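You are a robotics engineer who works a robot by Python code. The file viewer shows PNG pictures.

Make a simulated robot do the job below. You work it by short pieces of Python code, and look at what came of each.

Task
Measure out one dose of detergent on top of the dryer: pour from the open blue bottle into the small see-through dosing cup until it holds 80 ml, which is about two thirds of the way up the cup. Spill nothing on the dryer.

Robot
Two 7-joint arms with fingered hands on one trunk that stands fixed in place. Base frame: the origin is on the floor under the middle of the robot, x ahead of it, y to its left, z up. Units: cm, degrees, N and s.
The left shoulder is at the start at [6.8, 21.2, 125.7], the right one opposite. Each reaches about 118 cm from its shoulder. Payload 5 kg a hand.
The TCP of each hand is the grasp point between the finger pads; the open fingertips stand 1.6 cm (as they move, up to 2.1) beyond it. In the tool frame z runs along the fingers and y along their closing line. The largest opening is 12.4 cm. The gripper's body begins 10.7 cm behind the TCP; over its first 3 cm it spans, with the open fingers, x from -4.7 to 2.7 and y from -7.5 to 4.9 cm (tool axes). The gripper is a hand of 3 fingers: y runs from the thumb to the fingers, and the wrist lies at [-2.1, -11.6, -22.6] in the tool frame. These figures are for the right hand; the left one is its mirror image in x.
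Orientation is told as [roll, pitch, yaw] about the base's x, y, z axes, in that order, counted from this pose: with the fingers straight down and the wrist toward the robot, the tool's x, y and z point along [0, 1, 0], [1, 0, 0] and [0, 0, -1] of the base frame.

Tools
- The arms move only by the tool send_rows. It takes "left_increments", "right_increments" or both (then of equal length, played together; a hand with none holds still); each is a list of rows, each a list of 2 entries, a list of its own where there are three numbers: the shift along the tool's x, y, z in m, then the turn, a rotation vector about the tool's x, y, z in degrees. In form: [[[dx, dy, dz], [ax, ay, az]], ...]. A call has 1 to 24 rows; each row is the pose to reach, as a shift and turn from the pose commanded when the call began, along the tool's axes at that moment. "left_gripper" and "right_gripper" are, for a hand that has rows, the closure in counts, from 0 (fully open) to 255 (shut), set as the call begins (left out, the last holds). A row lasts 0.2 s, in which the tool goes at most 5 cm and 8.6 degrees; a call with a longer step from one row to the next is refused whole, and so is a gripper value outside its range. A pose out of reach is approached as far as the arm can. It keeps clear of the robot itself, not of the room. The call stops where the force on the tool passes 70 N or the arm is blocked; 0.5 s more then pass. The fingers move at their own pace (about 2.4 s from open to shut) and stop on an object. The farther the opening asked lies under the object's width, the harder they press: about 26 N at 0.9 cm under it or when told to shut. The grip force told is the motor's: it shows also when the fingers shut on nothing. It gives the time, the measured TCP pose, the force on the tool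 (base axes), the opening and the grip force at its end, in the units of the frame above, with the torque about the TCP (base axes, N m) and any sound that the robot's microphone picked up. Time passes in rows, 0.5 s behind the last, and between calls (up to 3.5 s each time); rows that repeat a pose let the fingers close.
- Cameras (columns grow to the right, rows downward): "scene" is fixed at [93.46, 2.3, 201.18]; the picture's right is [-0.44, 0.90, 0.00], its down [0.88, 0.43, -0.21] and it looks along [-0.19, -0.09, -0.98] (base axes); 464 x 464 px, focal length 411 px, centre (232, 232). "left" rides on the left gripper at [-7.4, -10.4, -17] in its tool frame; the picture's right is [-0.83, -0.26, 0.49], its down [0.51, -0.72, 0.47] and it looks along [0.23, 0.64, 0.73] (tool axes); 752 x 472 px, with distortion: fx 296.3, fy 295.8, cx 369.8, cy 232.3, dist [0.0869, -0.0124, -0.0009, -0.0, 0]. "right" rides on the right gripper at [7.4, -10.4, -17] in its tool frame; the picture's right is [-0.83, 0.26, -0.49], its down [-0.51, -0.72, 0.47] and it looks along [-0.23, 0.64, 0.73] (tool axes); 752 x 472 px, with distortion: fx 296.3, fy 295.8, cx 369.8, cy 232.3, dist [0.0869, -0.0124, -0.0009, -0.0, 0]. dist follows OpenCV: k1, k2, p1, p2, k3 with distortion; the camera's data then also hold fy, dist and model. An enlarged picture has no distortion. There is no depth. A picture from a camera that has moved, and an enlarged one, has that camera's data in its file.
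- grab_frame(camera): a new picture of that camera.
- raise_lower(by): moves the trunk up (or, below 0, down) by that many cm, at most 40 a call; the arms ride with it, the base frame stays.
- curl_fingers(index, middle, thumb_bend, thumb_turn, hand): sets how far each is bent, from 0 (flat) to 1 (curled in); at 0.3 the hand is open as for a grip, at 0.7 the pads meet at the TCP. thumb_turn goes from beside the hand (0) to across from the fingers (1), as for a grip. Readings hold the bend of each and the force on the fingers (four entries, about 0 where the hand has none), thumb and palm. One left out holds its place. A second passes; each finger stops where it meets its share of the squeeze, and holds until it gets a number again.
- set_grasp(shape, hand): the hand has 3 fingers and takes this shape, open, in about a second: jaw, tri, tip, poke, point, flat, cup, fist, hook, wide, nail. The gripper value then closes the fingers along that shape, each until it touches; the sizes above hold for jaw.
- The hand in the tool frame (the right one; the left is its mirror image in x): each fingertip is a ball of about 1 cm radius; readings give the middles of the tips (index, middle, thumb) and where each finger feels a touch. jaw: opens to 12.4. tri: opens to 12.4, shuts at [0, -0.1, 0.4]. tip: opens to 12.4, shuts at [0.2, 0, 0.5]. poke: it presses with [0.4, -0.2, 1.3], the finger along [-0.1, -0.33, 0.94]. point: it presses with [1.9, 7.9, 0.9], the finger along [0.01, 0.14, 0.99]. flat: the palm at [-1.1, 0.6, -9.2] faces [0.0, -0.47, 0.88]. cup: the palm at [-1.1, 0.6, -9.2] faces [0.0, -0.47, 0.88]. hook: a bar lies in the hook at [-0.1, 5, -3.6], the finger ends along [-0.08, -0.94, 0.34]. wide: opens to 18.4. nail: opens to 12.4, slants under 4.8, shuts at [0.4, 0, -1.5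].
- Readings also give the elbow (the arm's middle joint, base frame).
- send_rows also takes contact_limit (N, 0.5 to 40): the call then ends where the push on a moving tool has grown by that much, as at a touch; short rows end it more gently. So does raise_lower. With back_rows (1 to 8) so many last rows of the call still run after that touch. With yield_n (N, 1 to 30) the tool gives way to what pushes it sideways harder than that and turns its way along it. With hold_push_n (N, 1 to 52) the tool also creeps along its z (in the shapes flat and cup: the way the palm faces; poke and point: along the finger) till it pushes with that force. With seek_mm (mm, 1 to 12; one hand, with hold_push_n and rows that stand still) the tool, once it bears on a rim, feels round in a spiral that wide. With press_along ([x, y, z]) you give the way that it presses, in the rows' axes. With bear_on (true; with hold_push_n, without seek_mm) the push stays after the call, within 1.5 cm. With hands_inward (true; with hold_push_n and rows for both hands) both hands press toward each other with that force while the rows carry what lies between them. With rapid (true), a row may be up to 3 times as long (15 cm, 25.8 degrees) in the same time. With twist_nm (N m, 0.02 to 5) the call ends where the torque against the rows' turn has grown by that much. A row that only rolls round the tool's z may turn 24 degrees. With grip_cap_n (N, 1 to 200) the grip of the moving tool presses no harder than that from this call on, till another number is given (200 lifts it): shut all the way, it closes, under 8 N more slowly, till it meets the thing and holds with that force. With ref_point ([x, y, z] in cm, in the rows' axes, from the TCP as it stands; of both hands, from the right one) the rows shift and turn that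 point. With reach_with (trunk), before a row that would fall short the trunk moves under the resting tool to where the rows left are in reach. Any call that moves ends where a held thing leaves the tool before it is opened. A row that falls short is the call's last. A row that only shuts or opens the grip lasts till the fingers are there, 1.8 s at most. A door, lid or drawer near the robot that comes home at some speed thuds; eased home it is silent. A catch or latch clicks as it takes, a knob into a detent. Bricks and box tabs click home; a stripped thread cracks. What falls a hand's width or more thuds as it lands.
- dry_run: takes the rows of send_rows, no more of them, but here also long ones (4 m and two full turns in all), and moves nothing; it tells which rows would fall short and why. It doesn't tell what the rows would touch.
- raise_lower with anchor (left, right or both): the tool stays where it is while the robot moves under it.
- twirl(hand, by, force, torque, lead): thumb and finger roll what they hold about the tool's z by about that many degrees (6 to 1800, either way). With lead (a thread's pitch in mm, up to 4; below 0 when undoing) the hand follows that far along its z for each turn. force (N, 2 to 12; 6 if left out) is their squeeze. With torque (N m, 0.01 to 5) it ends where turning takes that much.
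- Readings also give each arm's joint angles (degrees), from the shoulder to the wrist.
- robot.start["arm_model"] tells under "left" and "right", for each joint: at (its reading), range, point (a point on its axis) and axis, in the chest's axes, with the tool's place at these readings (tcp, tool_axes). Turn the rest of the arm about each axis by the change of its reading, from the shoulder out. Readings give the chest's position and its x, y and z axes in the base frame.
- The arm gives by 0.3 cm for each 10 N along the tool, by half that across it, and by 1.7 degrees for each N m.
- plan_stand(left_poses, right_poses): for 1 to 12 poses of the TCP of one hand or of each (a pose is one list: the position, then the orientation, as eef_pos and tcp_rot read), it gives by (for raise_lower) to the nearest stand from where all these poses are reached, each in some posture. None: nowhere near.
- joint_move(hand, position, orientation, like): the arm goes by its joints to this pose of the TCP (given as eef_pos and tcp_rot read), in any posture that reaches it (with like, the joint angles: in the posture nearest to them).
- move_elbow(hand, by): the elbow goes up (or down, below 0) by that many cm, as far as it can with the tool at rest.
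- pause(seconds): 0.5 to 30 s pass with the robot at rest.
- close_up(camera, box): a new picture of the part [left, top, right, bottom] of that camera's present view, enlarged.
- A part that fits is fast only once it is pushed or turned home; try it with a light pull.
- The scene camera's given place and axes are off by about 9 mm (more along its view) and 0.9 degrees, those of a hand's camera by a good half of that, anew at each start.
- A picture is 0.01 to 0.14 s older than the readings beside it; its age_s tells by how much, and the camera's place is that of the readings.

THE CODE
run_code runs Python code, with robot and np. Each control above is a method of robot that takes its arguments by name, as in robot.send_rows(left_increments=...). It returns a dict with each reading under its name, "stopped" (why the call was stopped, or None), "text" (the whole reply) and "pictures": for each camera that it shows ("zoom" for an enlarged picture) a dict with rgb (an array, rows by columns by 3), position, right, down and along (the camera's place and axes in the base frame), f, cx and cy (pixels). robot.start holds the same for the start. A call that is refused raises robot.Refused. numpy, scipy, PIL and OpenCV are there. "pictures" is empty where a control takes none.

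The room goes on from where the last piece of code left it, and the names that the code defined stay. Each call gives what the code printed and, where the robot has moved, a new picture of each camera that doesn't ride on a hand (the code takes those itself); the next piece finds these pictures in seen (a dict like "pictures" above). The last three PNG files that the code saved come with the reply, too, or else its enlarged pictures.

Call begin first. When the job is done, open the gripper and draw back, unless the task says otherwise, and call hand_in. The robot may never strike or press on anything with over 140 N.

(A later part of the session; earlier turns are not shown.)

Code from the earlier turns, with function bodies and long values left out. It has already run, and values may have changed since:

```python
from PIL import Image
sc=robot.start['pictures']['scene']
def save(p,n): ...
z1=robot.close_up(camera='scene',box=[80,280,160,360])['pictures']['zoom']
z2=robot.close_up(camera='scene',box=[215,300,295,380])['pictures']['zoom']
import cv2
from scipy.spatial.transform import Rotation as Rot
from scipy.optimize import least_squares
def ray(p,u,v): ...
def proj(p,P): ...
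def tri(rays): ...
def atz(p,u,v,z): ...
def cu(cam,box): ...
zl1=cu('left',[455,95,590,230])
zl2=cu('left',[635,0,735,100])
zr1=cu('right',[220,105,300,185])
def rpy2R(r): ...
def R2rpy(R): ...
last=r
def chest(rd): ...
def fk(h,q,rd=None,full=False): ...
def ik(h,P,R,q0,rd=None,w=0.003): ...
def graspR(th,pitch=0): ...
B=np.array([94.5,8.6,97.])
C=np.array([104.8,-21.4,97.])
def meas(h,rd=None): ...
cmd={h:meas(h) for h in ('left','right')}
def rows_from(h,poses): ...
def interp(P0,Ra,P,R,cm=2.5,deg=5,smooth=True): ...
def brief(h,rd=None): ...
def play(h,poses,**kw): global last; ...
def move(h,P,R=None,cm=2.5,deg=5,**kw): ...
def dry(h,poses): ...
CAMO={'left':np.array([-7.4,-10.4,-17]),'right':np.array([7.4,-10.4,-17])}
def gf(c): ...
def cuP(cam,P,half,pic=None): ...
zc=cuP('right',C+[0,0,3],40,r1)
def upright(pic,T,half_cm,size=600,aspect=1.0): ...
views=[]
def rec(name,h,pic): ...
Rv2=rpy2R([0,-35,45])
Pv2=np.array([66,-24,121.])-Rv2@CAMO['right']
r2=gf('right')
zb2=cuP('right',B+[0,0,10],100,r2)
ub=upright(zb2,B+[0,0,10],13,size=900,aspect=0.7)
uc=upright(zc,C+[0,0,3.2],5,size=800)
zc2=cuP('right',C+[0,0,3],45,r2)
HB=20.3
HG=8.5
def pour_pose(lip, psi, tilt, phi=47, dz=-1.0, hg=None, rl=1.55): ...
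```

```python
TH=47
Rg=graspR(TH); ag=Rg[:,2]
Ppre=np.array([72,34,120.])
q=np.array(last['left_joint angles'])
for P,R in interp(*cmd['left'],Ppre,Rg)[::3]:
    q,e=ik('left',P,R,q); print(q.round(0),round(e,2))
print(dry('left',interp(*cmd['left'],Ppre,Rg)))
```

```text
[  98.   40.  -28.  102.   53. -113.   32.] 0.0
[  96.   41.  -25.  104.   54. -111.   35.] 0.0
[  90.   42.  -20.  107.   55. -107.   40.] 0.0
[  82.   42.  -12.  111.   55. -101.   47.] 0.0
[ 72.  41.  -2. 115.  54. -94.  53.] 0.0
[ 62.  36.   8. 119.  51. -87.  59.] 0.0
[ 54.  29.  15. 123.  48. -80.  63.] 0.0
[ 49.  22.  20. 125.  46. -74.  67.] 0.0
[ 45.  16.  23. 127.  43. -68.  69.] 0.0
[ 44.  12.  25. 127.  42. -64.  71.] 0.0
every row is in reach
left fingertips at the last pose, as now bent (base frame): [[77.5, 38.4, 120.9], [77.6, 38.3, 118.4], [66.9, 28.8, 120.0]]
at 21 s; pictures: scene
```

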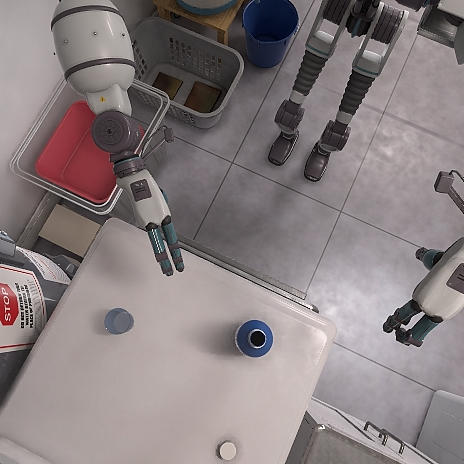

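```python
move('left',Ppre,Rg); brief('left'); brief('right')
l1=gf('left'); r3=gf('right')
save(l1,'a.png'); save(r3,'b.png')
```

```text
left t 27.6 P [72.12, 33.9, 119.84] rot [-89.9, 0.2, 42.9] F [-0.7, 0.0, 0.4] T [0.0, 0.0, 0.0] open 12.36 gf 0.2 q [35.7, 31.5, 14.8, 127.4, 39.9, -48.7, 92.1] el [16.8, 46.97, 86.82] stopped None
right t 27.6 P [84.02, -16.28, 113.14] rot [0.2, -35.1, 44.6] F [0.2, -0.3, 0.4] T [0.01, -0.03, -0.02] open 12.4 gf 0.0 q [-36.0, 126.9, 50.1, 101.0, 22.3, 5.0, 80.2] el [35.06, -57.86, 138.48] stopped None
at 28 s; pictures: scene, a.png, b.png
```

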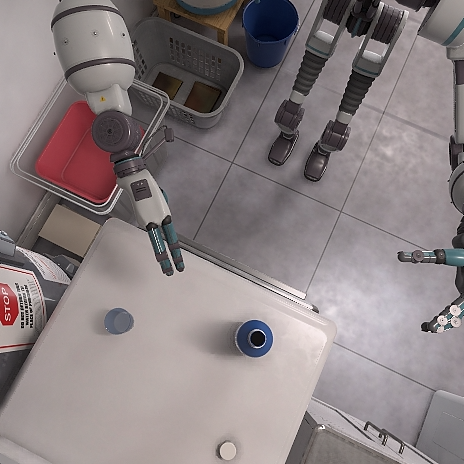

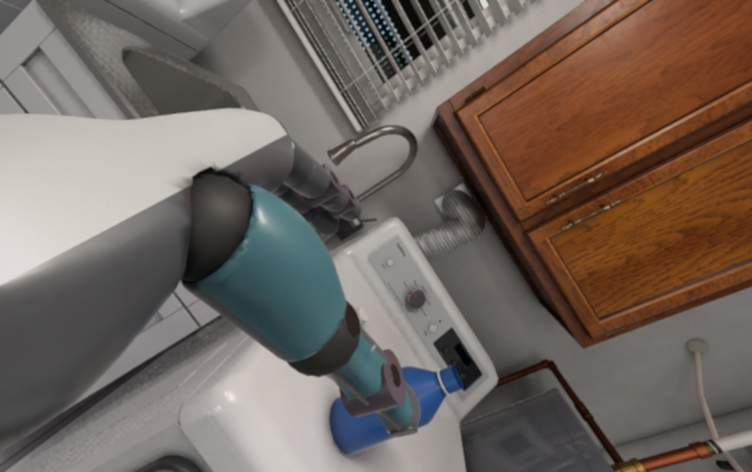

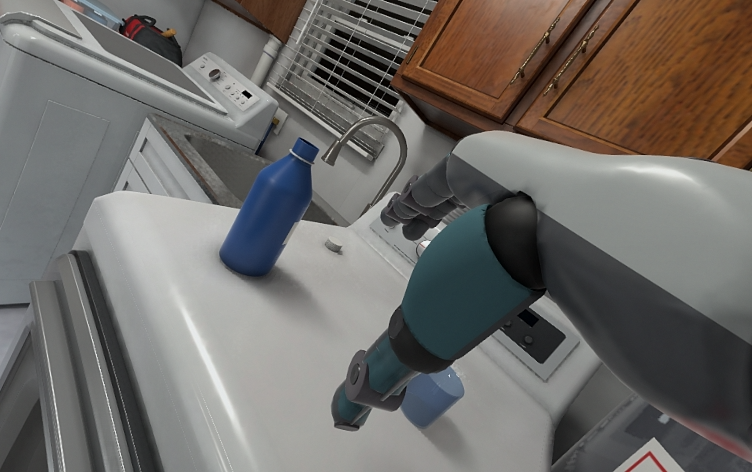

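```python
move('left',[78,16,122],graspR(65)); brief('left')
l2=gf('left'); save(l2,'a.png')
zb3=rec('zb3','left',cuP('left',B+[0,0,10],110,l2)); ub3=upright(zb3,B+[0,0,10],13,size=900,aspect=0.7); save(ub3,'b.png')
zc3=rec('zc3','left',cuP('left',C+[0,0,3],40,l2)); uc3=upright(zc3,C+[0,0,3.2],5,size=800); save(uc3,'c.png')
```

```text
left t 30.4 P [78.35, 15.88, 121.98] rot [-89.9, 0.0, 24.9] F [-0.4, 0.6, -0.6] T [0.01, 0.0, 0.03] open 12.36 gf 0.0 q [51.5, 27.4, -4.7, 119.5, 45.3, -47.9, 87.7] el [28.39, 42.96, 88.79] stopped None
at 30 s; pictures: scene, a.png, b.png, c.png
```

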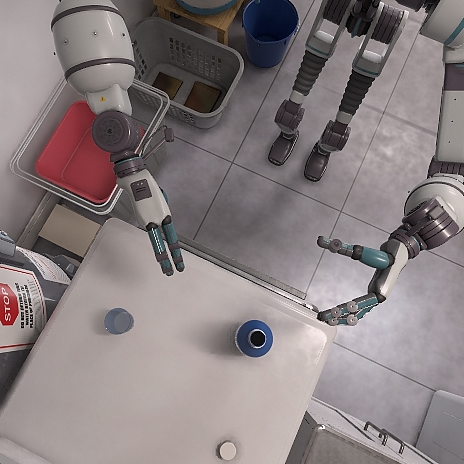

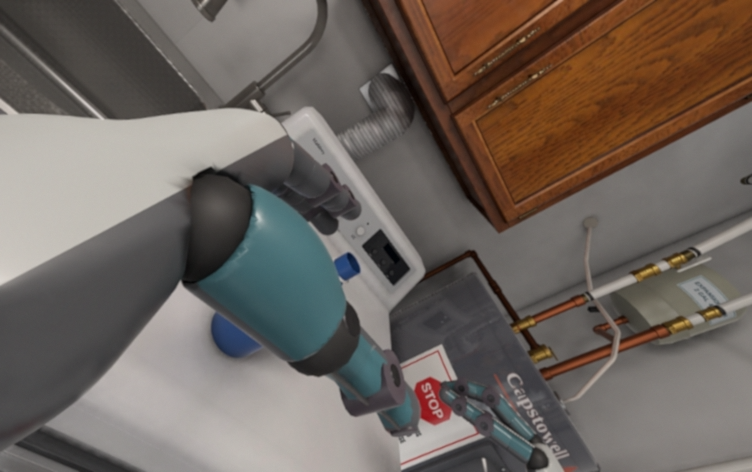

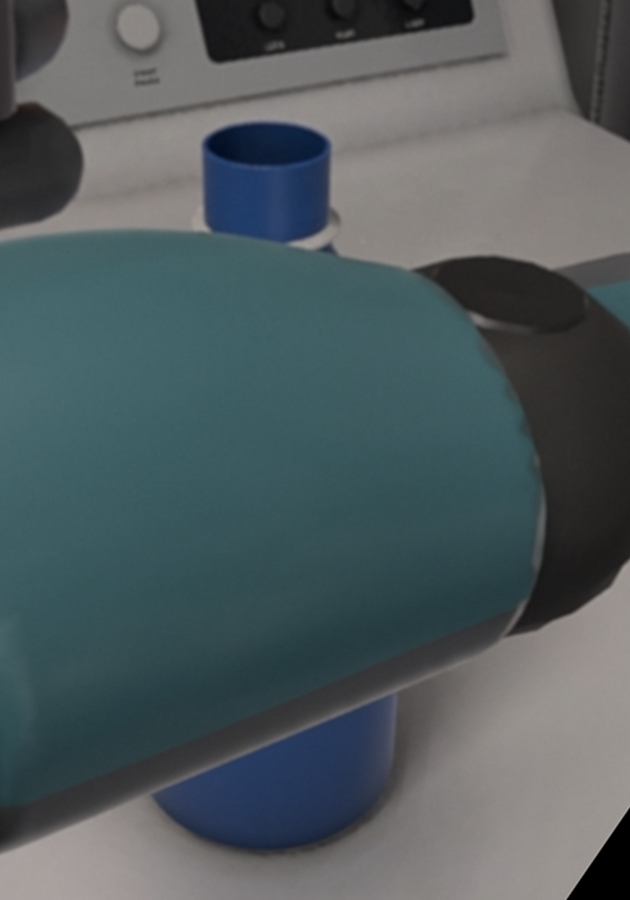

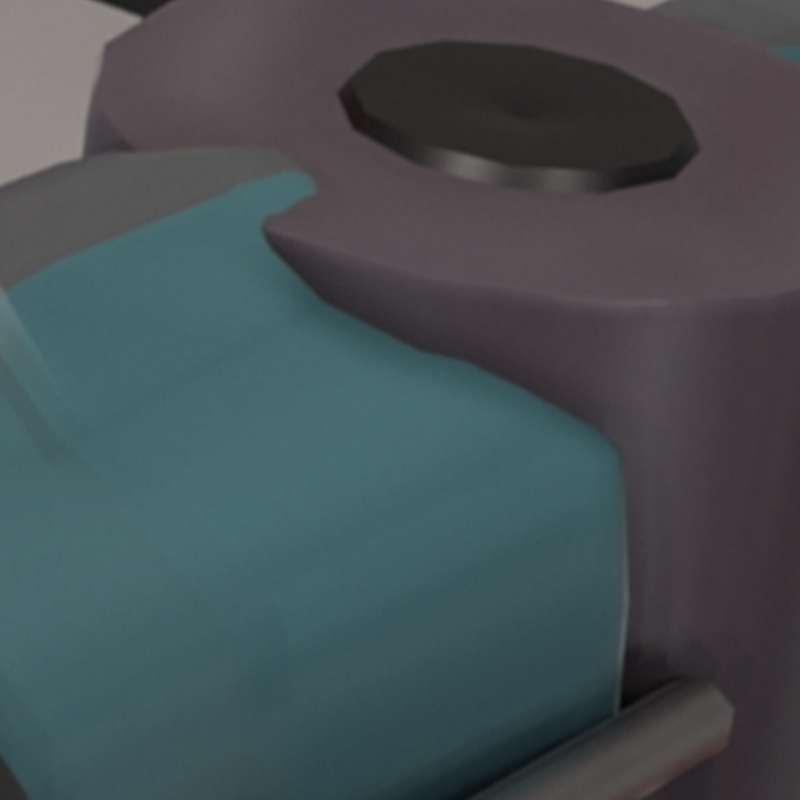

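```python
Pp=B+[0,0,9.0]-14*ag
move('left',Pp,Rg); brief('left')
l3=gf('left'); r4=gf('right')
Image.fromarray(np.vstack([l3['rgb'],r4['rgb']]).astype(np.uint8)).save('a.png')
zb4=rec('zb4','left',cuP('left',B+[0,0,14],100,l3)); ub4=upright(zb4,B+[0,0,14],9,size=900,aspect=0.9); save(ub4,'b.png')
zs=cu('scene',[220,220,400,400]); save(zs,'c.png')
```

```text
left t 33.1 P [84.96, 18.71, 105.92] rot [-89.8, -0.1, 43.0] F [0.9, 0.5, -0.5] T [0.01, 0.0, 0.01] open 12.36 gf 0.1 q [41.4, 12.8, -2.4, 109.8, 19.5, -34.5, 86.8] el [23.05, 31.37, 81.86] stopped None
at 33 s; pictures: scene, a.png, b.png, c.png
```

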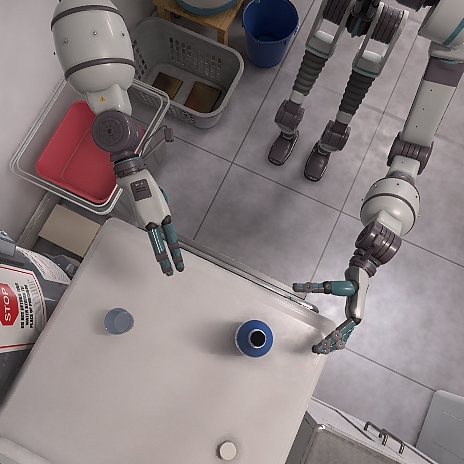

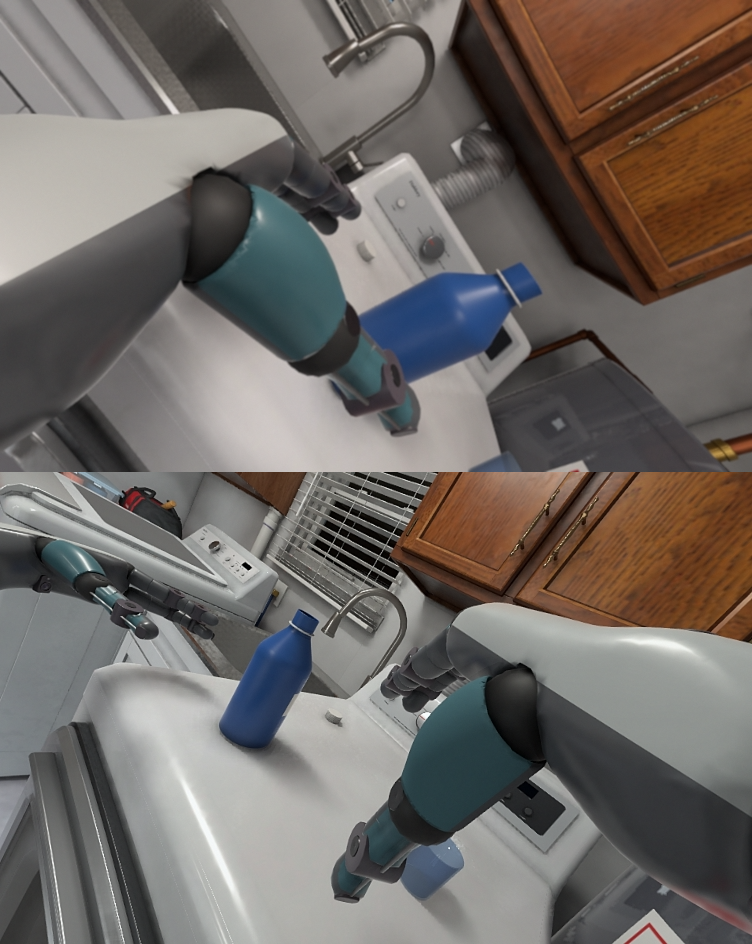

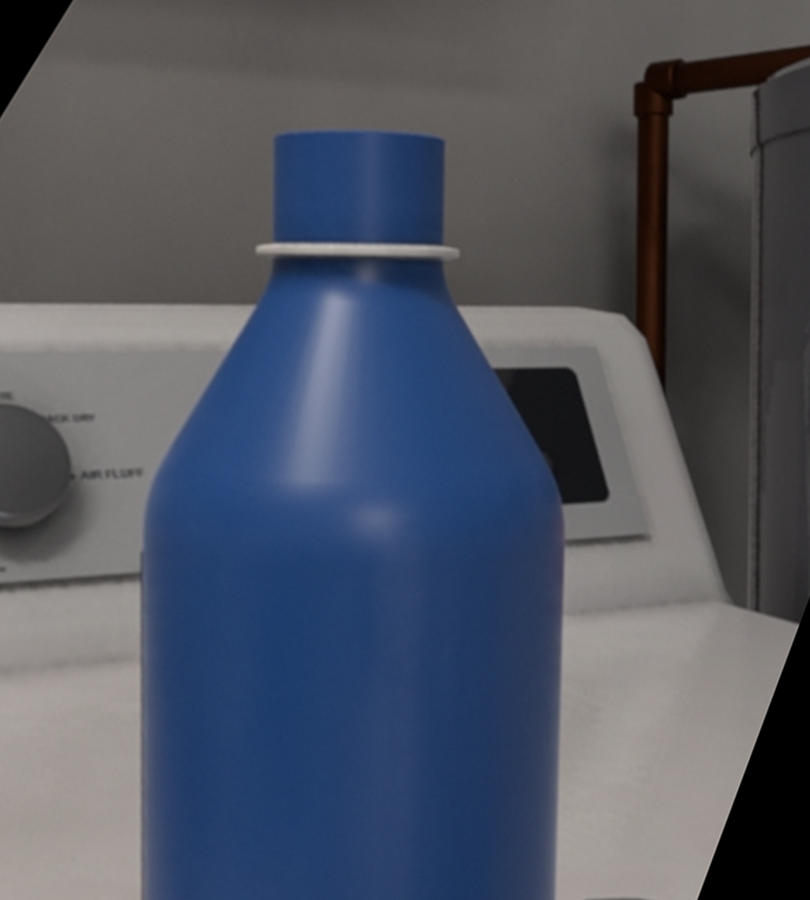

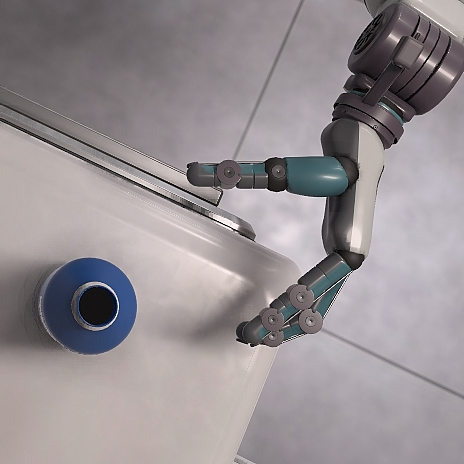

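```python
obs=[('mouth','scene',z2,248,225),('mouth','left',zl1,337,85),('mouth','right',ub,287.5,107),('mouth','left',ub3,266.5,144),('mouth','left',ub4,359.5,137.5),
('bbase','right',ub,311,787),
('rim','scene',z1,218,239),('rim','left',zl2,397,112),('rim','right',zr1,381,169),('rim','right',uc,388,204),
('cbase','scene',z1,254,244),('cbase','left',zl2,346,285),('cbase','right',zr1,338,308),('cbase','right',uc,395.5,655),
('cap','scene',sc,227,450),('cap','left',zl1,70,149),('cap','right',zb2,495,319),
('lthumb','scene',zs,199,174),('lthumb','right',r4,147,159)]
base_of={id(ub):zb2,id(ub3):zb3,id(ub4):zb4,id(uc):zc}
def camR(p):
    p=base_of.get(id(p),p); return np.c_[p['right'],p['down'],p['along']]
Pl,Rl=meas('left'); known={'lthumb':Pl+Rl@np.array(last['left_fingertips'][2])}
def unpack(x):
    E={'scene':x[0:6],'left':x[6:12],'right':x[12:18]}
    bx,by,zt,hb,cx,cy,hc=x[18:25]
    pts={'mouth':np.array([bx,by,zt+hb]),'bbase':np.array([bx,by,zt]),'rim':np.array([cx,cy,zt+hc]),'cbase':np.array([cx,cy,zt]),'cap':x[25:28]}
    pts.update(known); return E,pts
def corr(p,e,Rc=None):
    Rc=camR(p) if Rc is None else Rc
    dR=Rot.from_rotvec(Rc@np.radians(e[3:])).as_matrix()
    q=dict(p); q['position']=np.array(p['position'])+Rc@e[:3]
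    for k in ('right','down','along'): q[k]=dR@np.array(p[k])
    return q
def res(x):
    E,pts=unpack(x); out=[]
    for n,c,p,u,v in obs:
        o,d=ray(corr(p,E[c]),u,v); w=pts[n]-o
        s=0.1+0.001*np.linalg.norm(w)
        if n in('lthumb','cap','bbase'): s*=2
        out+=list((w-d*(w@d))/s)
    out+=list(E['scene']/[.5,.5,.9,.55,.55,.55]); 
    for c in('left','right'): out+=list(E[c]/[.3,.3,.45,.3,.3,.3])
    return np.array(out)
x0=np.r_[np.zeros(18),94.5,8.6,97,20.3,104.8,-21.4,6.4,120,14,99]
s=least_squares(res,x0); E,pts=unpack(s.x)
cov=np.linalg.inv(s.jac.T@s.jac)
print({k:v.round(2) for k,v in E.items()}); print({k:v.round(2) for k,v in pts.items()}); print(np.sqrt(np.diag(cov))[18:25].round(2))
print([ (o[0],o[1],round(float(np.linalg.norm(r_)),1)) for o,r_ in zip(obs,s.fun[:3*len(obs)].reshape(-1,3))])
def fix(p,c): return corr(p,E[c],np.c_[p['right'],p['down'],p['along']])
# profile of the bottle from ub4 / ub
def onplane(p,u,v,P0):
    o,d=ray(p,u,v); n=P0-o; n[2]=0; n/=np.linalg.norm(n); return o+d*((P0-o)@n)/(d@n)
pc=corr(ub4,E['left']); Bc=pts['bbase']
for (a,b) in [((274,137),(445,141)),((256,249),(459,253)),((272,275),(446,279)),((157,472),(553,474)),((144,530),(565,532)),((142,880),(556,880))]:
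    A_=onplane(pc,*a,Bc);B_=onplane(pc,*b,Bc); print('r',round(np.linalg.norm(A_-B_)/2,2),'h',round((A_[2]+B_[2])/2-Bc[2],2))
pc=corr(uc,E['right']); Cc=pts['cbase']
for (a,b) in [((133,210),(643,210)),((146,210),(630,210)),((201,662),(590,662)),((217,650),(573,650))]:
    A_=onplane(pc,*a,Cc);B_=onplane(pc,*b,Cc); print('cup r',round(np.linalg.norm(A_-B_)/2,2),'h',round((A_[2]+B_[2])/2-Cc[2],2))
```

```text
{'scene': array([ 0.23, -0.03, -0.32,  0.13,  0.48,  0.08]), 'left': array([ 0.27,  0.52,  0.87, -0.4 ,  0.1 ,  0.03]), 'right': array([-0.15,  0.08, -0.22,  0.03, -0.05,  0.21])}
{'mouth': array([ 93.98,   9.31, 116.6 ]), 'bbase': array([93.98,  9.31, 96.2 ]), 'rim': array([104.84, -20.98, 102.56]), 'cbase': array([104.84, -20.98,  96.2 ]), 'cap': array([119.54,  15.01,  98.79]), 'lthumb': array([ 79.84,  13.65, 105.97])}
[0.2  0.14 0.29 0.25 0.26 0.17 0.16]
[('mouth', 'scene', 0.1), ('mouth', 'left', 0.5), ('mouth', 'right', 0.6), ('mouth', 'left', 1.2), ('mouth', 'left', 0.7), ('bbase', 'right', 2.1), ('rim', 'scene', 0.5), ('rim', 'left', 0.8), ('rim', 'right', 0.9), ('rim', 'right', 0.7), ('cbase', 'scene', 0.7), ('cbase', 'left', 0.5), ('cbase', 'right', 0.2), ('cbase', 'right', 0.7), ('cap', 'scene', 0.5), ('cap', 'left', 0.4), ('cap', 'right', 0.4), ('lthumb', 'scene', 0.5), ('lthumb', 'right', 0.5)]
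r 1.59 h 20.44
r 1.9 h 18.37
r 1.63 h 17.89
r 3.74 h 14.2
r 3.99 h 13.09
r 3.99 h 6.32
cup r 3.13 h 6.39
cup r 2.97 h 6.39
cup r 2.54 h -0.01
cup r 2.32 h 0.17
at 33 s; pictures: none, as the robot has not moved
```

```python
B=pts['bbase'].copy(); C=pts['cbase'].copy(); ZT=B[2]; HB=20.42; HG=8.2; HC=6.37
def weigh(h='left',n=2):
    global last
    F=[]
    for i in range(n):
        last=robot.pause(seconds=30); F.append(last[h+'_mean force'])
    F=np.array(F); print('weigh',F.tolist(),'mean',F.mean(0).round(3)); return F.mean(0)
move('left',B+[0,0,HG]-11*ag,Rg); brief('left')
F0=weigh(n=3)
move('left',B+[0,0,HG]+0.8*ag,Rg,cm=0.7,contact_limit=4); brief('left'); print(last['left_finger forces'])
zs=cu('scene',[210,270,330,390]); save(zs,'a.png')
r5=gf('right'); z5=cuP('right',B+[0,0,10],110,r5); save(upright(z5,B+[0,0,10],13,size=800,aspect=1.2),'b.png')
```

```text
left t 34.0 P [86.56, 17.2, 104.4] rot [-89.8, -0.1, 43.0] F [0.7, -0.1, -0.4] T [0.0, 0.03, 0.01] open 12.36 gf 0.1 q [42.5, 13.1, -5.2, 106.6, 16.4, -31.6, 89.9] el [23.66, 31.49, 81.99] stopped None
weigh [[0.01, 0.01, -0.01], [0.02, -0.03, 0.05], [0.01, -0.01, 0.05]] mean [ 0.013 -0.01   0.03 ]
left t 130.6 P [94.76, 8.65, 104.32] rot [-89.8, -0.1, 43.0] F [0.2, -0.2, 0.0] T [0.01, 0.02, 0.02] open 12.36 gf 0.1 q [52.2, 7.0, -12.0, 93.6, 4.6, -28.3, 97.3] el [31.29, 26.27, 84.76] stopped None
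[0.0, 0.0, 0.1, 0.0, 0.1, 0.1]
at 131 s; pictures: scene, a.png, b.png
```

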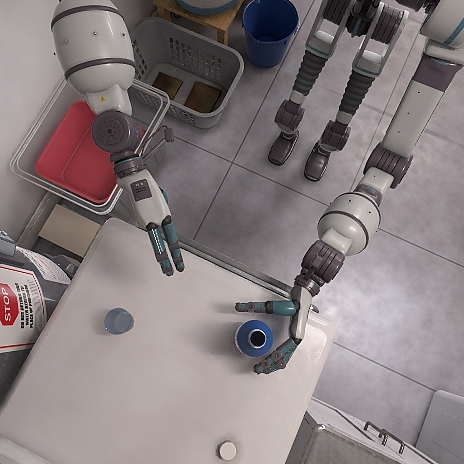

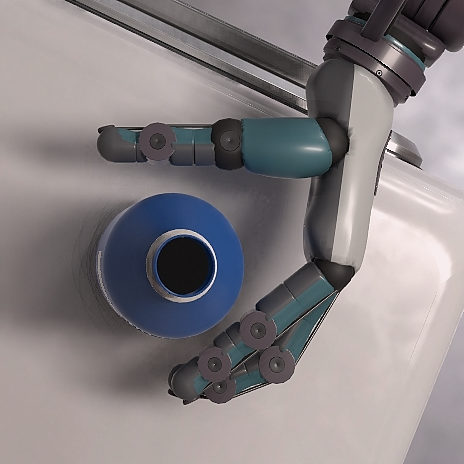

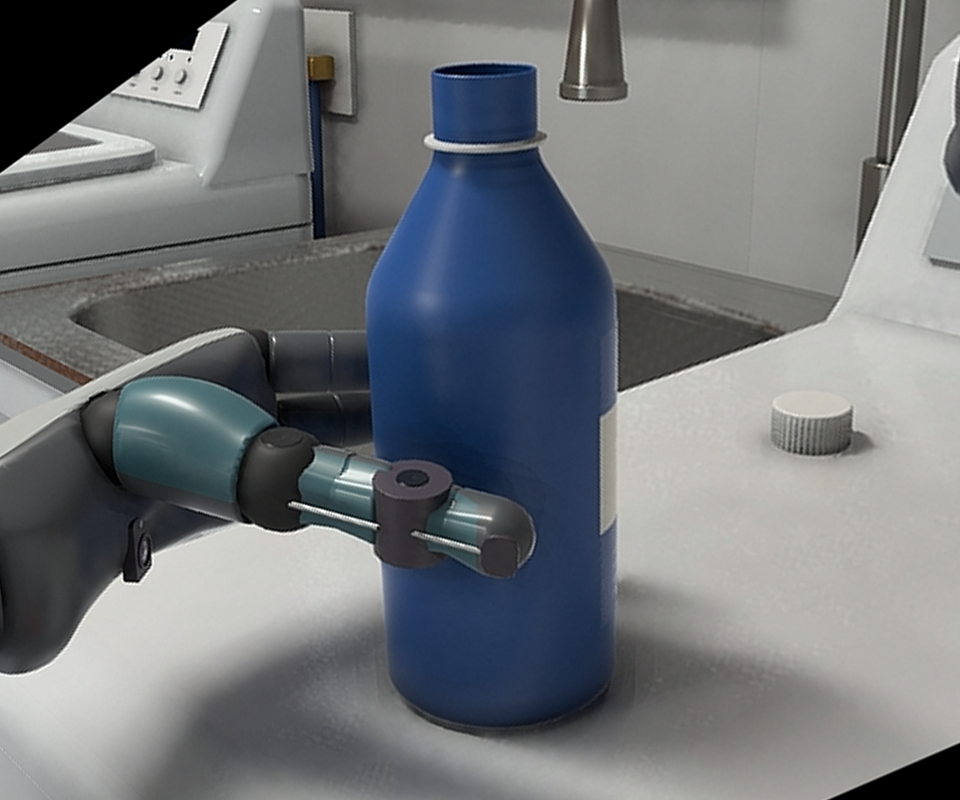

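```python
Pg=cmd['left'][0]+0.35*Rg[:,1]+0.3*ag
move('left',Pg,Rg,cm=0.5)
def hold(h,n,**kw): return play(h,[cmd[h]]*n,**kw)
hold('left',15,left_gripper=255,grip_cap_n=6); brief('left'); print(last['left_finger forces'],last['left_fingertips'],last.get('left_mean force'))
zs=cu('scene',[210,270,330,390]); save(zs,'a.png')
print(last['text'])
```

```text
left t 136.4 P [95.2, 8.56, 104.21] rot [-89.9, -0.1, 43.0] F [0.5, -0.4, -0.3] T [0.04, -0.06, -0.03] open 7.17 gf 5.6 q [52.6, 7.0, -12.1, 92.8, 4.8, -28.0, 97.2] el [31.92, 26.4, 84.99] stopped None
[3.7, 1.6, 0.0, 0.0, 5.0, 0.1] [[-0.88, 4.51, 0.47], [1.65, 4.67, 0.43], [0.0, -4.58, 0.4]] [0.36, 0.17, 0.2]
clock: 136.4
left_eef_pos: [95.2, 8.56, 104.21]
left_tcp_rot: [-89.9, -0.1, 43.0]
left_contact_force: [0.5, -0.4, -0.3]
left_mean force: [0.36, 0.17, 0.2]
left_ft_torque: [0.04, -0.06, -0.03]
left_opening: 7.17
left_grip_force: 5.6
left_shape: jaw
left_bend: [0.47, 0.46, 0.47, 0.99]
left_finger forces: [3.7, 1.6, 0.0, 0.0, 5.0, 0.1]
left_fingertips: [[-0.88, 4.51, 0.47], [1.65, 4.67, 0.43], [0.0, -4.58, 0.4]]
left_touch: [[-0.81, 3.87, 0.01], [1.59, 3.98, 0.06], [-0.13, -3.78, 0.17]]
left_joint angles: [52.6, 7.0, -12.1, 92.8, 4.8, -28.0, 97.2]
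left_elbow: [31.92, 26.4, 84.99]
right_eef_pos: [84.03, -16.28, 113.14]
right_tcp_rot: [0.3, -34.9, 44.6]
right_contact_force: [0.5, -0.9, 0.0]
right_mean force: [0.03, 0.03, -0.03]
right_ft_torque: [0.02, -0.03, 0.0]
right_opening: 12.4
right_grip_force: 0.1
right_shape: jaw
right_bend: [0.3, 0.3, 0.3, 0.97]
right_finger forces: [0.1, 0.0, 0.1, 0.0, 0.0, 0.1]
right_fingertips: [[0.89, 7.08, 0.4], [-1.57, 7.23, 0.5], [-0.02, -7.18, 0.2]]
right_joint angles: [-36.0, 126.9, 50.1, 101.0, 22.4, 5.0, 80.1]
right_elbow: [35.04, -57.72, 137.99]
left joints allow a turn about the tool's z of: [320.0, -160.0]
trunk travel left (down, up): [-45.0, 11.3]
chest position: [4.95, -0.03, 126.57]
chest axes: [[0.9012, 0.0, -0.4334], [0.0, 1.0, 0.0], [0.4334, 0.0, 0.9012]]
at 136 s; pictures: scene, a.png
```

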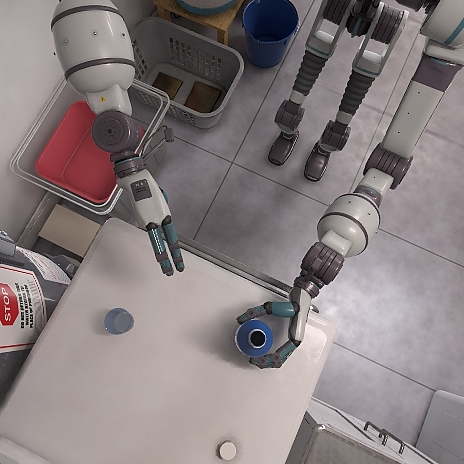

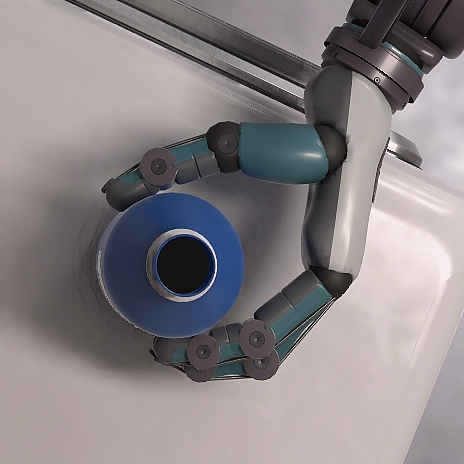

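```python
def grip(): print('ff',last['left_finger forces'],'tips',last['left_fingertips'],'touch',last.get('left_touch'),'mean',last.get('left_mean force'))
hold('left',8,left_gripper=255,grip_cap_n=26); brief('left'); grip()
Pgrasp,Rgrasp=meas('left')
lg0=gf('left'); zm0=cu('left',[400,110,600,290]); 
move('left',Pg+[0,0,3],Rg,cm=0.5); brief('left'); grip()
F1=weigh(n=3); brief('left'); grip()
zm1=cu('left',[400,110,600,290])
Image.fromarray(np.vstack([zm0['rgb'],zm1['rgb']]).astype(np.uint8)).save('a.png')
r5=gf('right'); z5=cuP('right',B+[0,0,13],110,r5); u5=upright(z5,B+[0,0,13],13,size=800,aspect=1.2); save(u5,'b.png')
save(gf('left'),'c.png')
```

```text
left t 138.1 P [95.21, 8.54, 104.21] rot [-89.8, -0.1, 43.0] F [0.6, -0.2, 0.4] T [-0.01, 0.03, -0.04] open 6.74 gf 26.1 q [52.6, 7.0, -12.1, 92.8, 4.8, -28.0, 97.2] el [31.34, 26.15, 84.93] stopped None
ff [15.1, 7.5, 0.1, 0.1, 24.8, 0.0] tips [[-0.79, 4.31, 0.51], [1.52, 4.51, 0.49], [0.02, -4.5, 0.37]] touch [[-0.82, 3.83, -0.04], [1.47, 3.88, 0.1], [-0.08, -3.8, 0.2]] mean [0.61, -0.29, 0.21]
left t 140.2 P [95.08, 8.58, 107.37] rot [-89.9, -0.1, 43.0] F [-0.2, 0.3, -2.8] T [-0.05, 0.02, 0.03] open 6.73 gf 25.7 q [54.7, 9.5, -14.5, 94.8, 3.0, -31.1, 102.4] el [32.57, 27.95, 86.02] stopped None
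ff [14.5, 7.4, 0.1, 0.0, 24.7, 0.0] tips [[-0.79, 4.31, 0.51], [1.52, 4.51, 0.49], [0.02, -4.5, 0.37]] touch [[-0.82, 3.81, 0.02], [1.61, 3.93, 0.14], [0.02, -3.76, 0.15]] mean None
weigh [[0.0, -0.03, -3.89], [0.05, 0.02, -3.88], [0.02, -0.01, -3.88]] mean [ 0.023 -0.007 -3.883]
left t 230.2 P [95.08, 8.58, 107.32] rot [-89.9, 0.0, 42.9] F [-0.3, -0.2, -3.9] T [-0.05, -0.02, 0.04] open 6.49 gf 26.1 q [54.7, 9.5, -14.5, 94.7, 3.0, -31.1, 102.4] el [32.57, 27.95, 86.02] stopped None
ff [14.8, 7.6, 0.1, 0.0, 24.9, 0.1] tips [[-0.79, 4.31, 0.51], [1.64, 4.49, 0.51], [-0.02, -4.44, 0.3]] touch [[-0.85, 3.82, -0.09], [1.74, 3.89, 0.19], [-0.02, -3.65, 0.22]] mean [0.02, -0.01, -3.88]
at 230 s; pictures: scene, a.png, b.png, c.png
```

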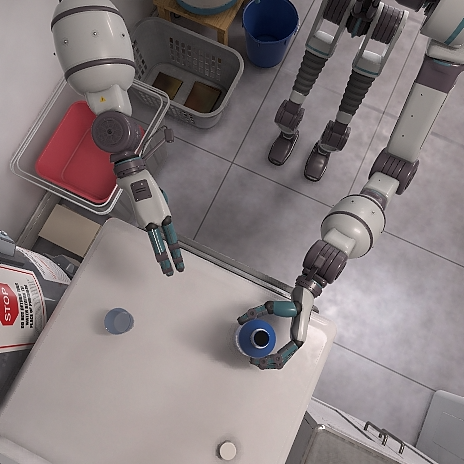

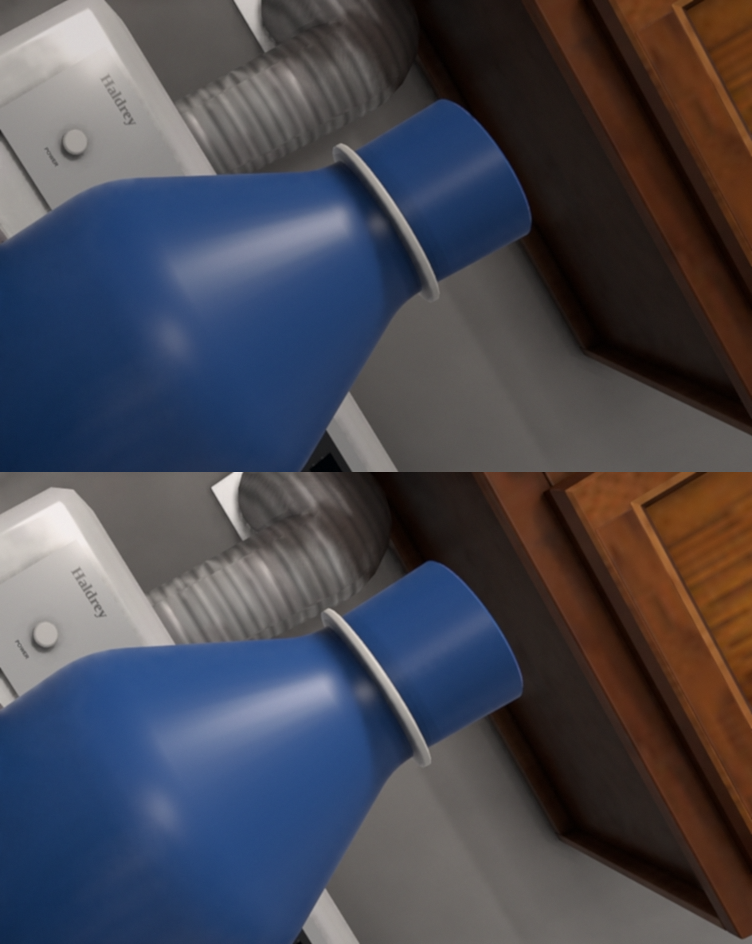

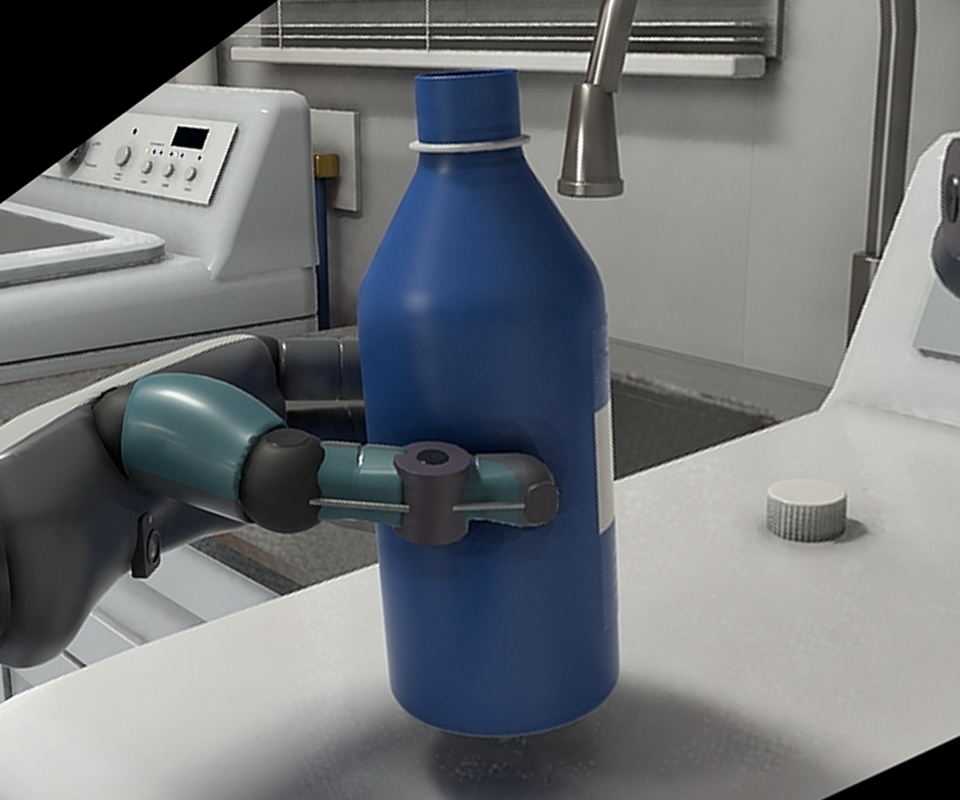

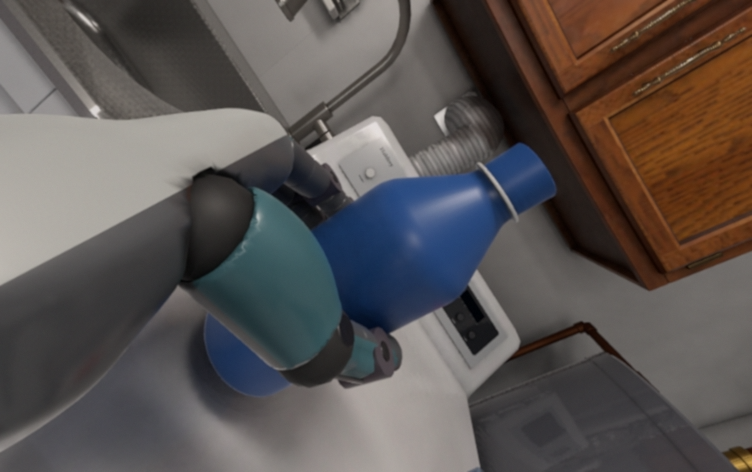

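```python
hs=np.array([0.2,13.2,14.2,17.9,20.42]); rs=np.array([3.99,3.99,3.74,1.62,1.59])-0.13
zz=np.linspace(0.2,20.42,800); rr=np.interp(zz,hs,rs)
def Vret(t,head=0):
    t=np.radians(t); # x toward pour side; height = z cos t - x sin t
    lev=20.42*np.cos(t)-rr[-1]*np.sin(t)+head
    xm=np.clip((zz*np.cos(t)-lev)/np.sin(t)/rr,-1,1)
    return np.trapezoid(rr**2*(np.arccos(xm)-xm*np.sqrt(1-xm**2)),zz)
for t in (40,50,60,65,70,72,74,76,78,80,82,84,86,88,90): print(t,round(Vret(t)),round(Vret(t,0.5)))
def neckpix(z):
    im=np.asarray(z['rgb']).astype(int); m=((im[...,2]-im[...,0]>30)&(im[...,2]-im[...,1]>15)).astype(np.uint8)
    m=cv2.morphologyEx(m,cv2.MORPH_OPEN,np.ones((3,3),np.uint8))
    n,lab,st,cen=cv2.connectedComponentsWithStats(m)
    return [(cen[i].round(1).tolist(),int(st[i,4])) for i in range(1,n) if st[i,4]>3000]
print(neckpix(zm0),neckpix(zm1))
for i in range(2):
    last=robot.pause(seconds=15); zm=cu('left',[400,110,600,290]); print(last['clock'],neckpix(zm),last['left_opening']); grip()
```

```text
40 741 745
50 736 743
60 709 728
65 682 708
70 639 675
72 615 655
74 584 631
76 544 599
78 497 558
80 447 510
82 394 459
84 341 407
86 289 353
88 237 300
90 187 248
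[([449.9, 184.5], 17667), ([188.7, 323.6], 103327)] [([438.5, 176.6], 18501), ([185.5, 319.6], 104206)]
245.2 [([439.4, 171.9], 18315), ([185.9, 318.0], 105235)] 6.47
ff [15.1, 8.8, 0.1, 0.0, 26.6, 0.0] tips [[-0.79, 4.31, 0.51], [1.5, 4.55, 0.5], [-0.1, -4.52, 0.21]] touch [[-0.84, 3.85, -0.14], [1.58, 3.88, 0.06], [-0.12, -3.73, 0.17]] mean [-0.05, -0.04, -3.85]
260.2 [([435.5, 173.7], 18588), ([183.6, 319.0], 103699)] 6.38
ff [15.7, 7.6, 0.1, 0.0, 26.0, 0.0] tips [[-0.62, 4.31, 0.49], [1.59, 4.49, 0.52], [0.01, -4.51, 0.34]] touch [[-0.67, 3.73, -0.1], [1.68, 3.73, 0.19], [-0.02, -3.72, 0.12]] mean [-0.03, 0.0, -3.87]
at 260 s; pictures: scene, 076_zoom.png, 078_zoom.png
```

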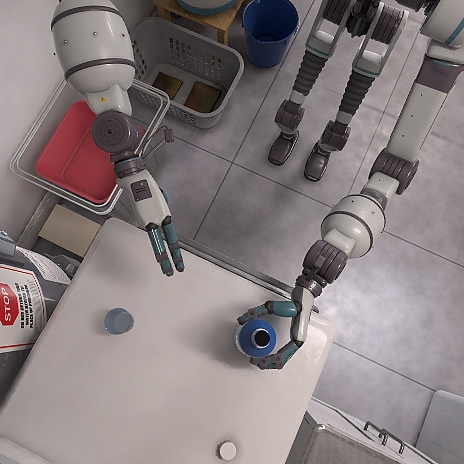

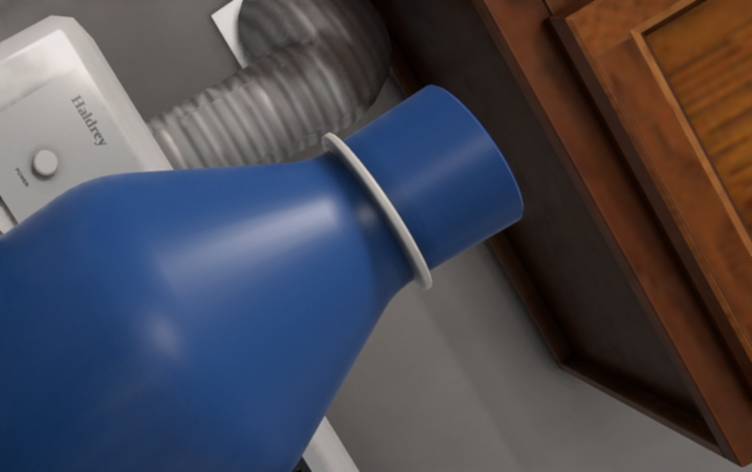

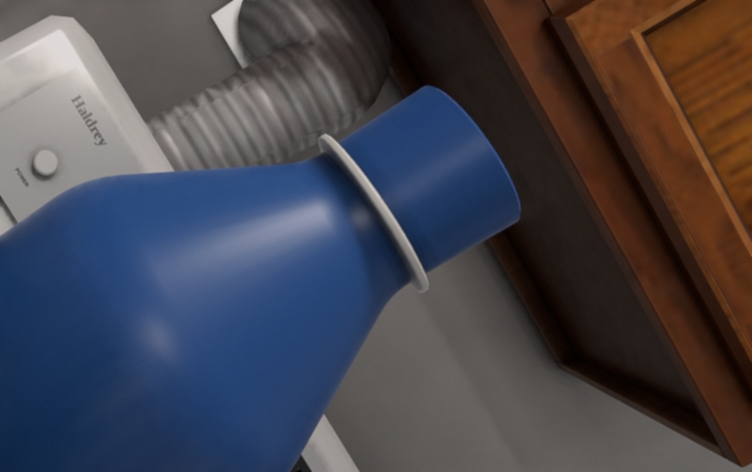

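```python
Rv=rpy2R([0,-38,18]); Pv=np.array([68,-39,117.])-Rv@CAMO['right']; print(Pv)
t=dry('right',interp(*cmd['right'],Pv,Rv)); print(t)
DT=np.array([0,-np.cos(np.radians(47)),np.sin(np.radians(47))])
mouth_t=np.array([-12.3,0.1,-1.6]); lip_t=mouth_t+1.55*DT
def Rt(tilt): return Rot.from_rotvec(np.array([1.,0,0])*np.radians(tilt)).as_matrix()@Rg
def PP(lip,tilt):
    R=Rt(tilt); return np.array(lip,float)-R@lip_t,R
P60,R60=PP([C[0],C[1]+1.0,115],60); print(P60)
path=interp(*cmd['left'],cmd['left'][0]+[0,0,3],Rg,cm=1)
path2=interp(*path[-1],P60,R60,cm=1.5,deg=3.8)
print(len(path2))
t2=dry('left',path+path2+[PP([C[0],C[1],106],75),PP([C[0],C[1],104.5],85),PP([C[0],C[1],104.5],95)]); print(t2)
if t.startswith('every row') and t2.startswith('every row'):
    move('right',Pv,Rv); brief('right')
    play('left',path); play('left',path2); brief('left'); grip()
    r6=gf('right'); l6=gf('left')
    Image.fromarray(np.vstack([l6['rgb'],r6['rgb']]).astype(np.uint8)).save('a.png')
    zm=cu('left',[400,110,600,290]); print(neckpix(zm))
```

```text
[ 88.03492107 -40.27107999 110.00669653]
every row is in reach
right fingertips at the last pose, as now bent (base frame): [[93.3, -37.5, 114.1], [94.2, -39.9, 114.1], [82.7, -41.9, 105.5]]
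[105.85622114  -9.17585349 109.11988317]
24
every row is in reach
left fingertips at the last pose, as now bent (base frame): [[109.4, -9.8, 108.3], [109.5, -7.6, 108.6], [102.8, -8.6, 102.5]]
right t 263.7 P [88.11, -40.14, 109.99] rot [-0.2, -38.2, 18.1] F [-0.6, 0.2, -0.3] T [0.02, 0.01, -0.01] open 12.4 gf 0.0 q [-46.0, 110.9, 60.4, 96.9, 19.5, -7.6, 77.2] el [26.33, -64.86, 130.31] stopped None
left t 270.9 P [105.91, -9.48, 108.9] rot [-38.3, -36.0, 25.0] F [-0.2, 0.2, -3.8] T [-0.11, -0.03, 0.04] open 6.45 gf 25.9 q [84.3, 5.9, -46.1, 69.5, -11.9, -46.5, 82.4] el [48.91, 23.46, 102.88] stopped None
ff [13.4, 8.4, 0.0, 0.1, 26.4, 0.0] tips [[-0.75, 4.19, 0.48], [1.55, 4.43, 0.47], [0.05, -4.55, 0.38]] touch [[-0.78, 3.79, -0.22], [1.59, 3.74, 0.11], [0.01, -3.81, 0.2]] mean None
[([423.2, 157.0], 19250), ([181.3, 311.0], 102293)]
at 271 s; pictures: scene, a.png
```

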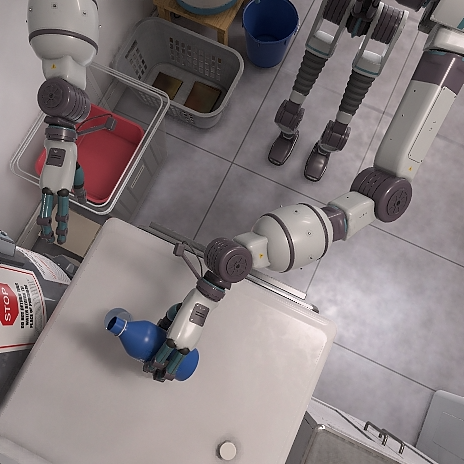

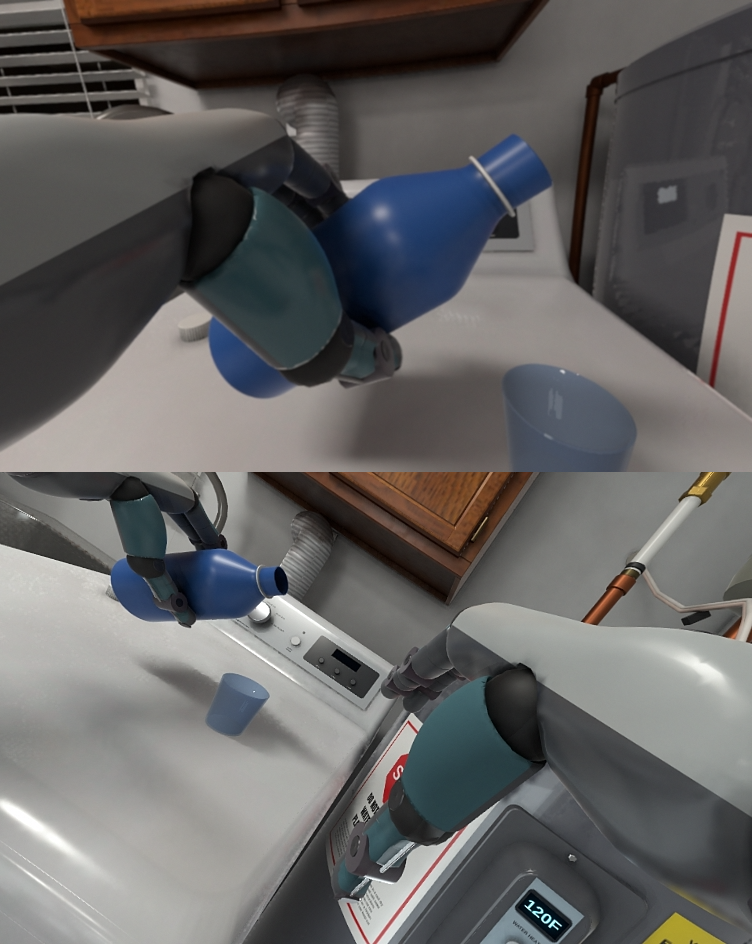

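```python
Pl,Rl=meas('left'); M=Pl+Rl@mouth_t; print(M)
sA=cu('scene',[85,285,215,415]); 
rA=cu('right',[100,40,330,270])
lA=cu('left',[300,100,660,472])
print(sA['rgb'].shape,rA['rgb'].shape,lA['rgb'].shape)
save(sA,'a.png');save(rA,'b.png');save(lA,'c.png'); print(robot.grab_frame(camera='scene')['text'][:100])
```

```text
[104.91373171 -19.50103724 116.14197916]
(464, 464, 3) (472, 752, 3) (472, 752, 3)
taken
at 271 s; pictures: a.png, b.png, c.png
```

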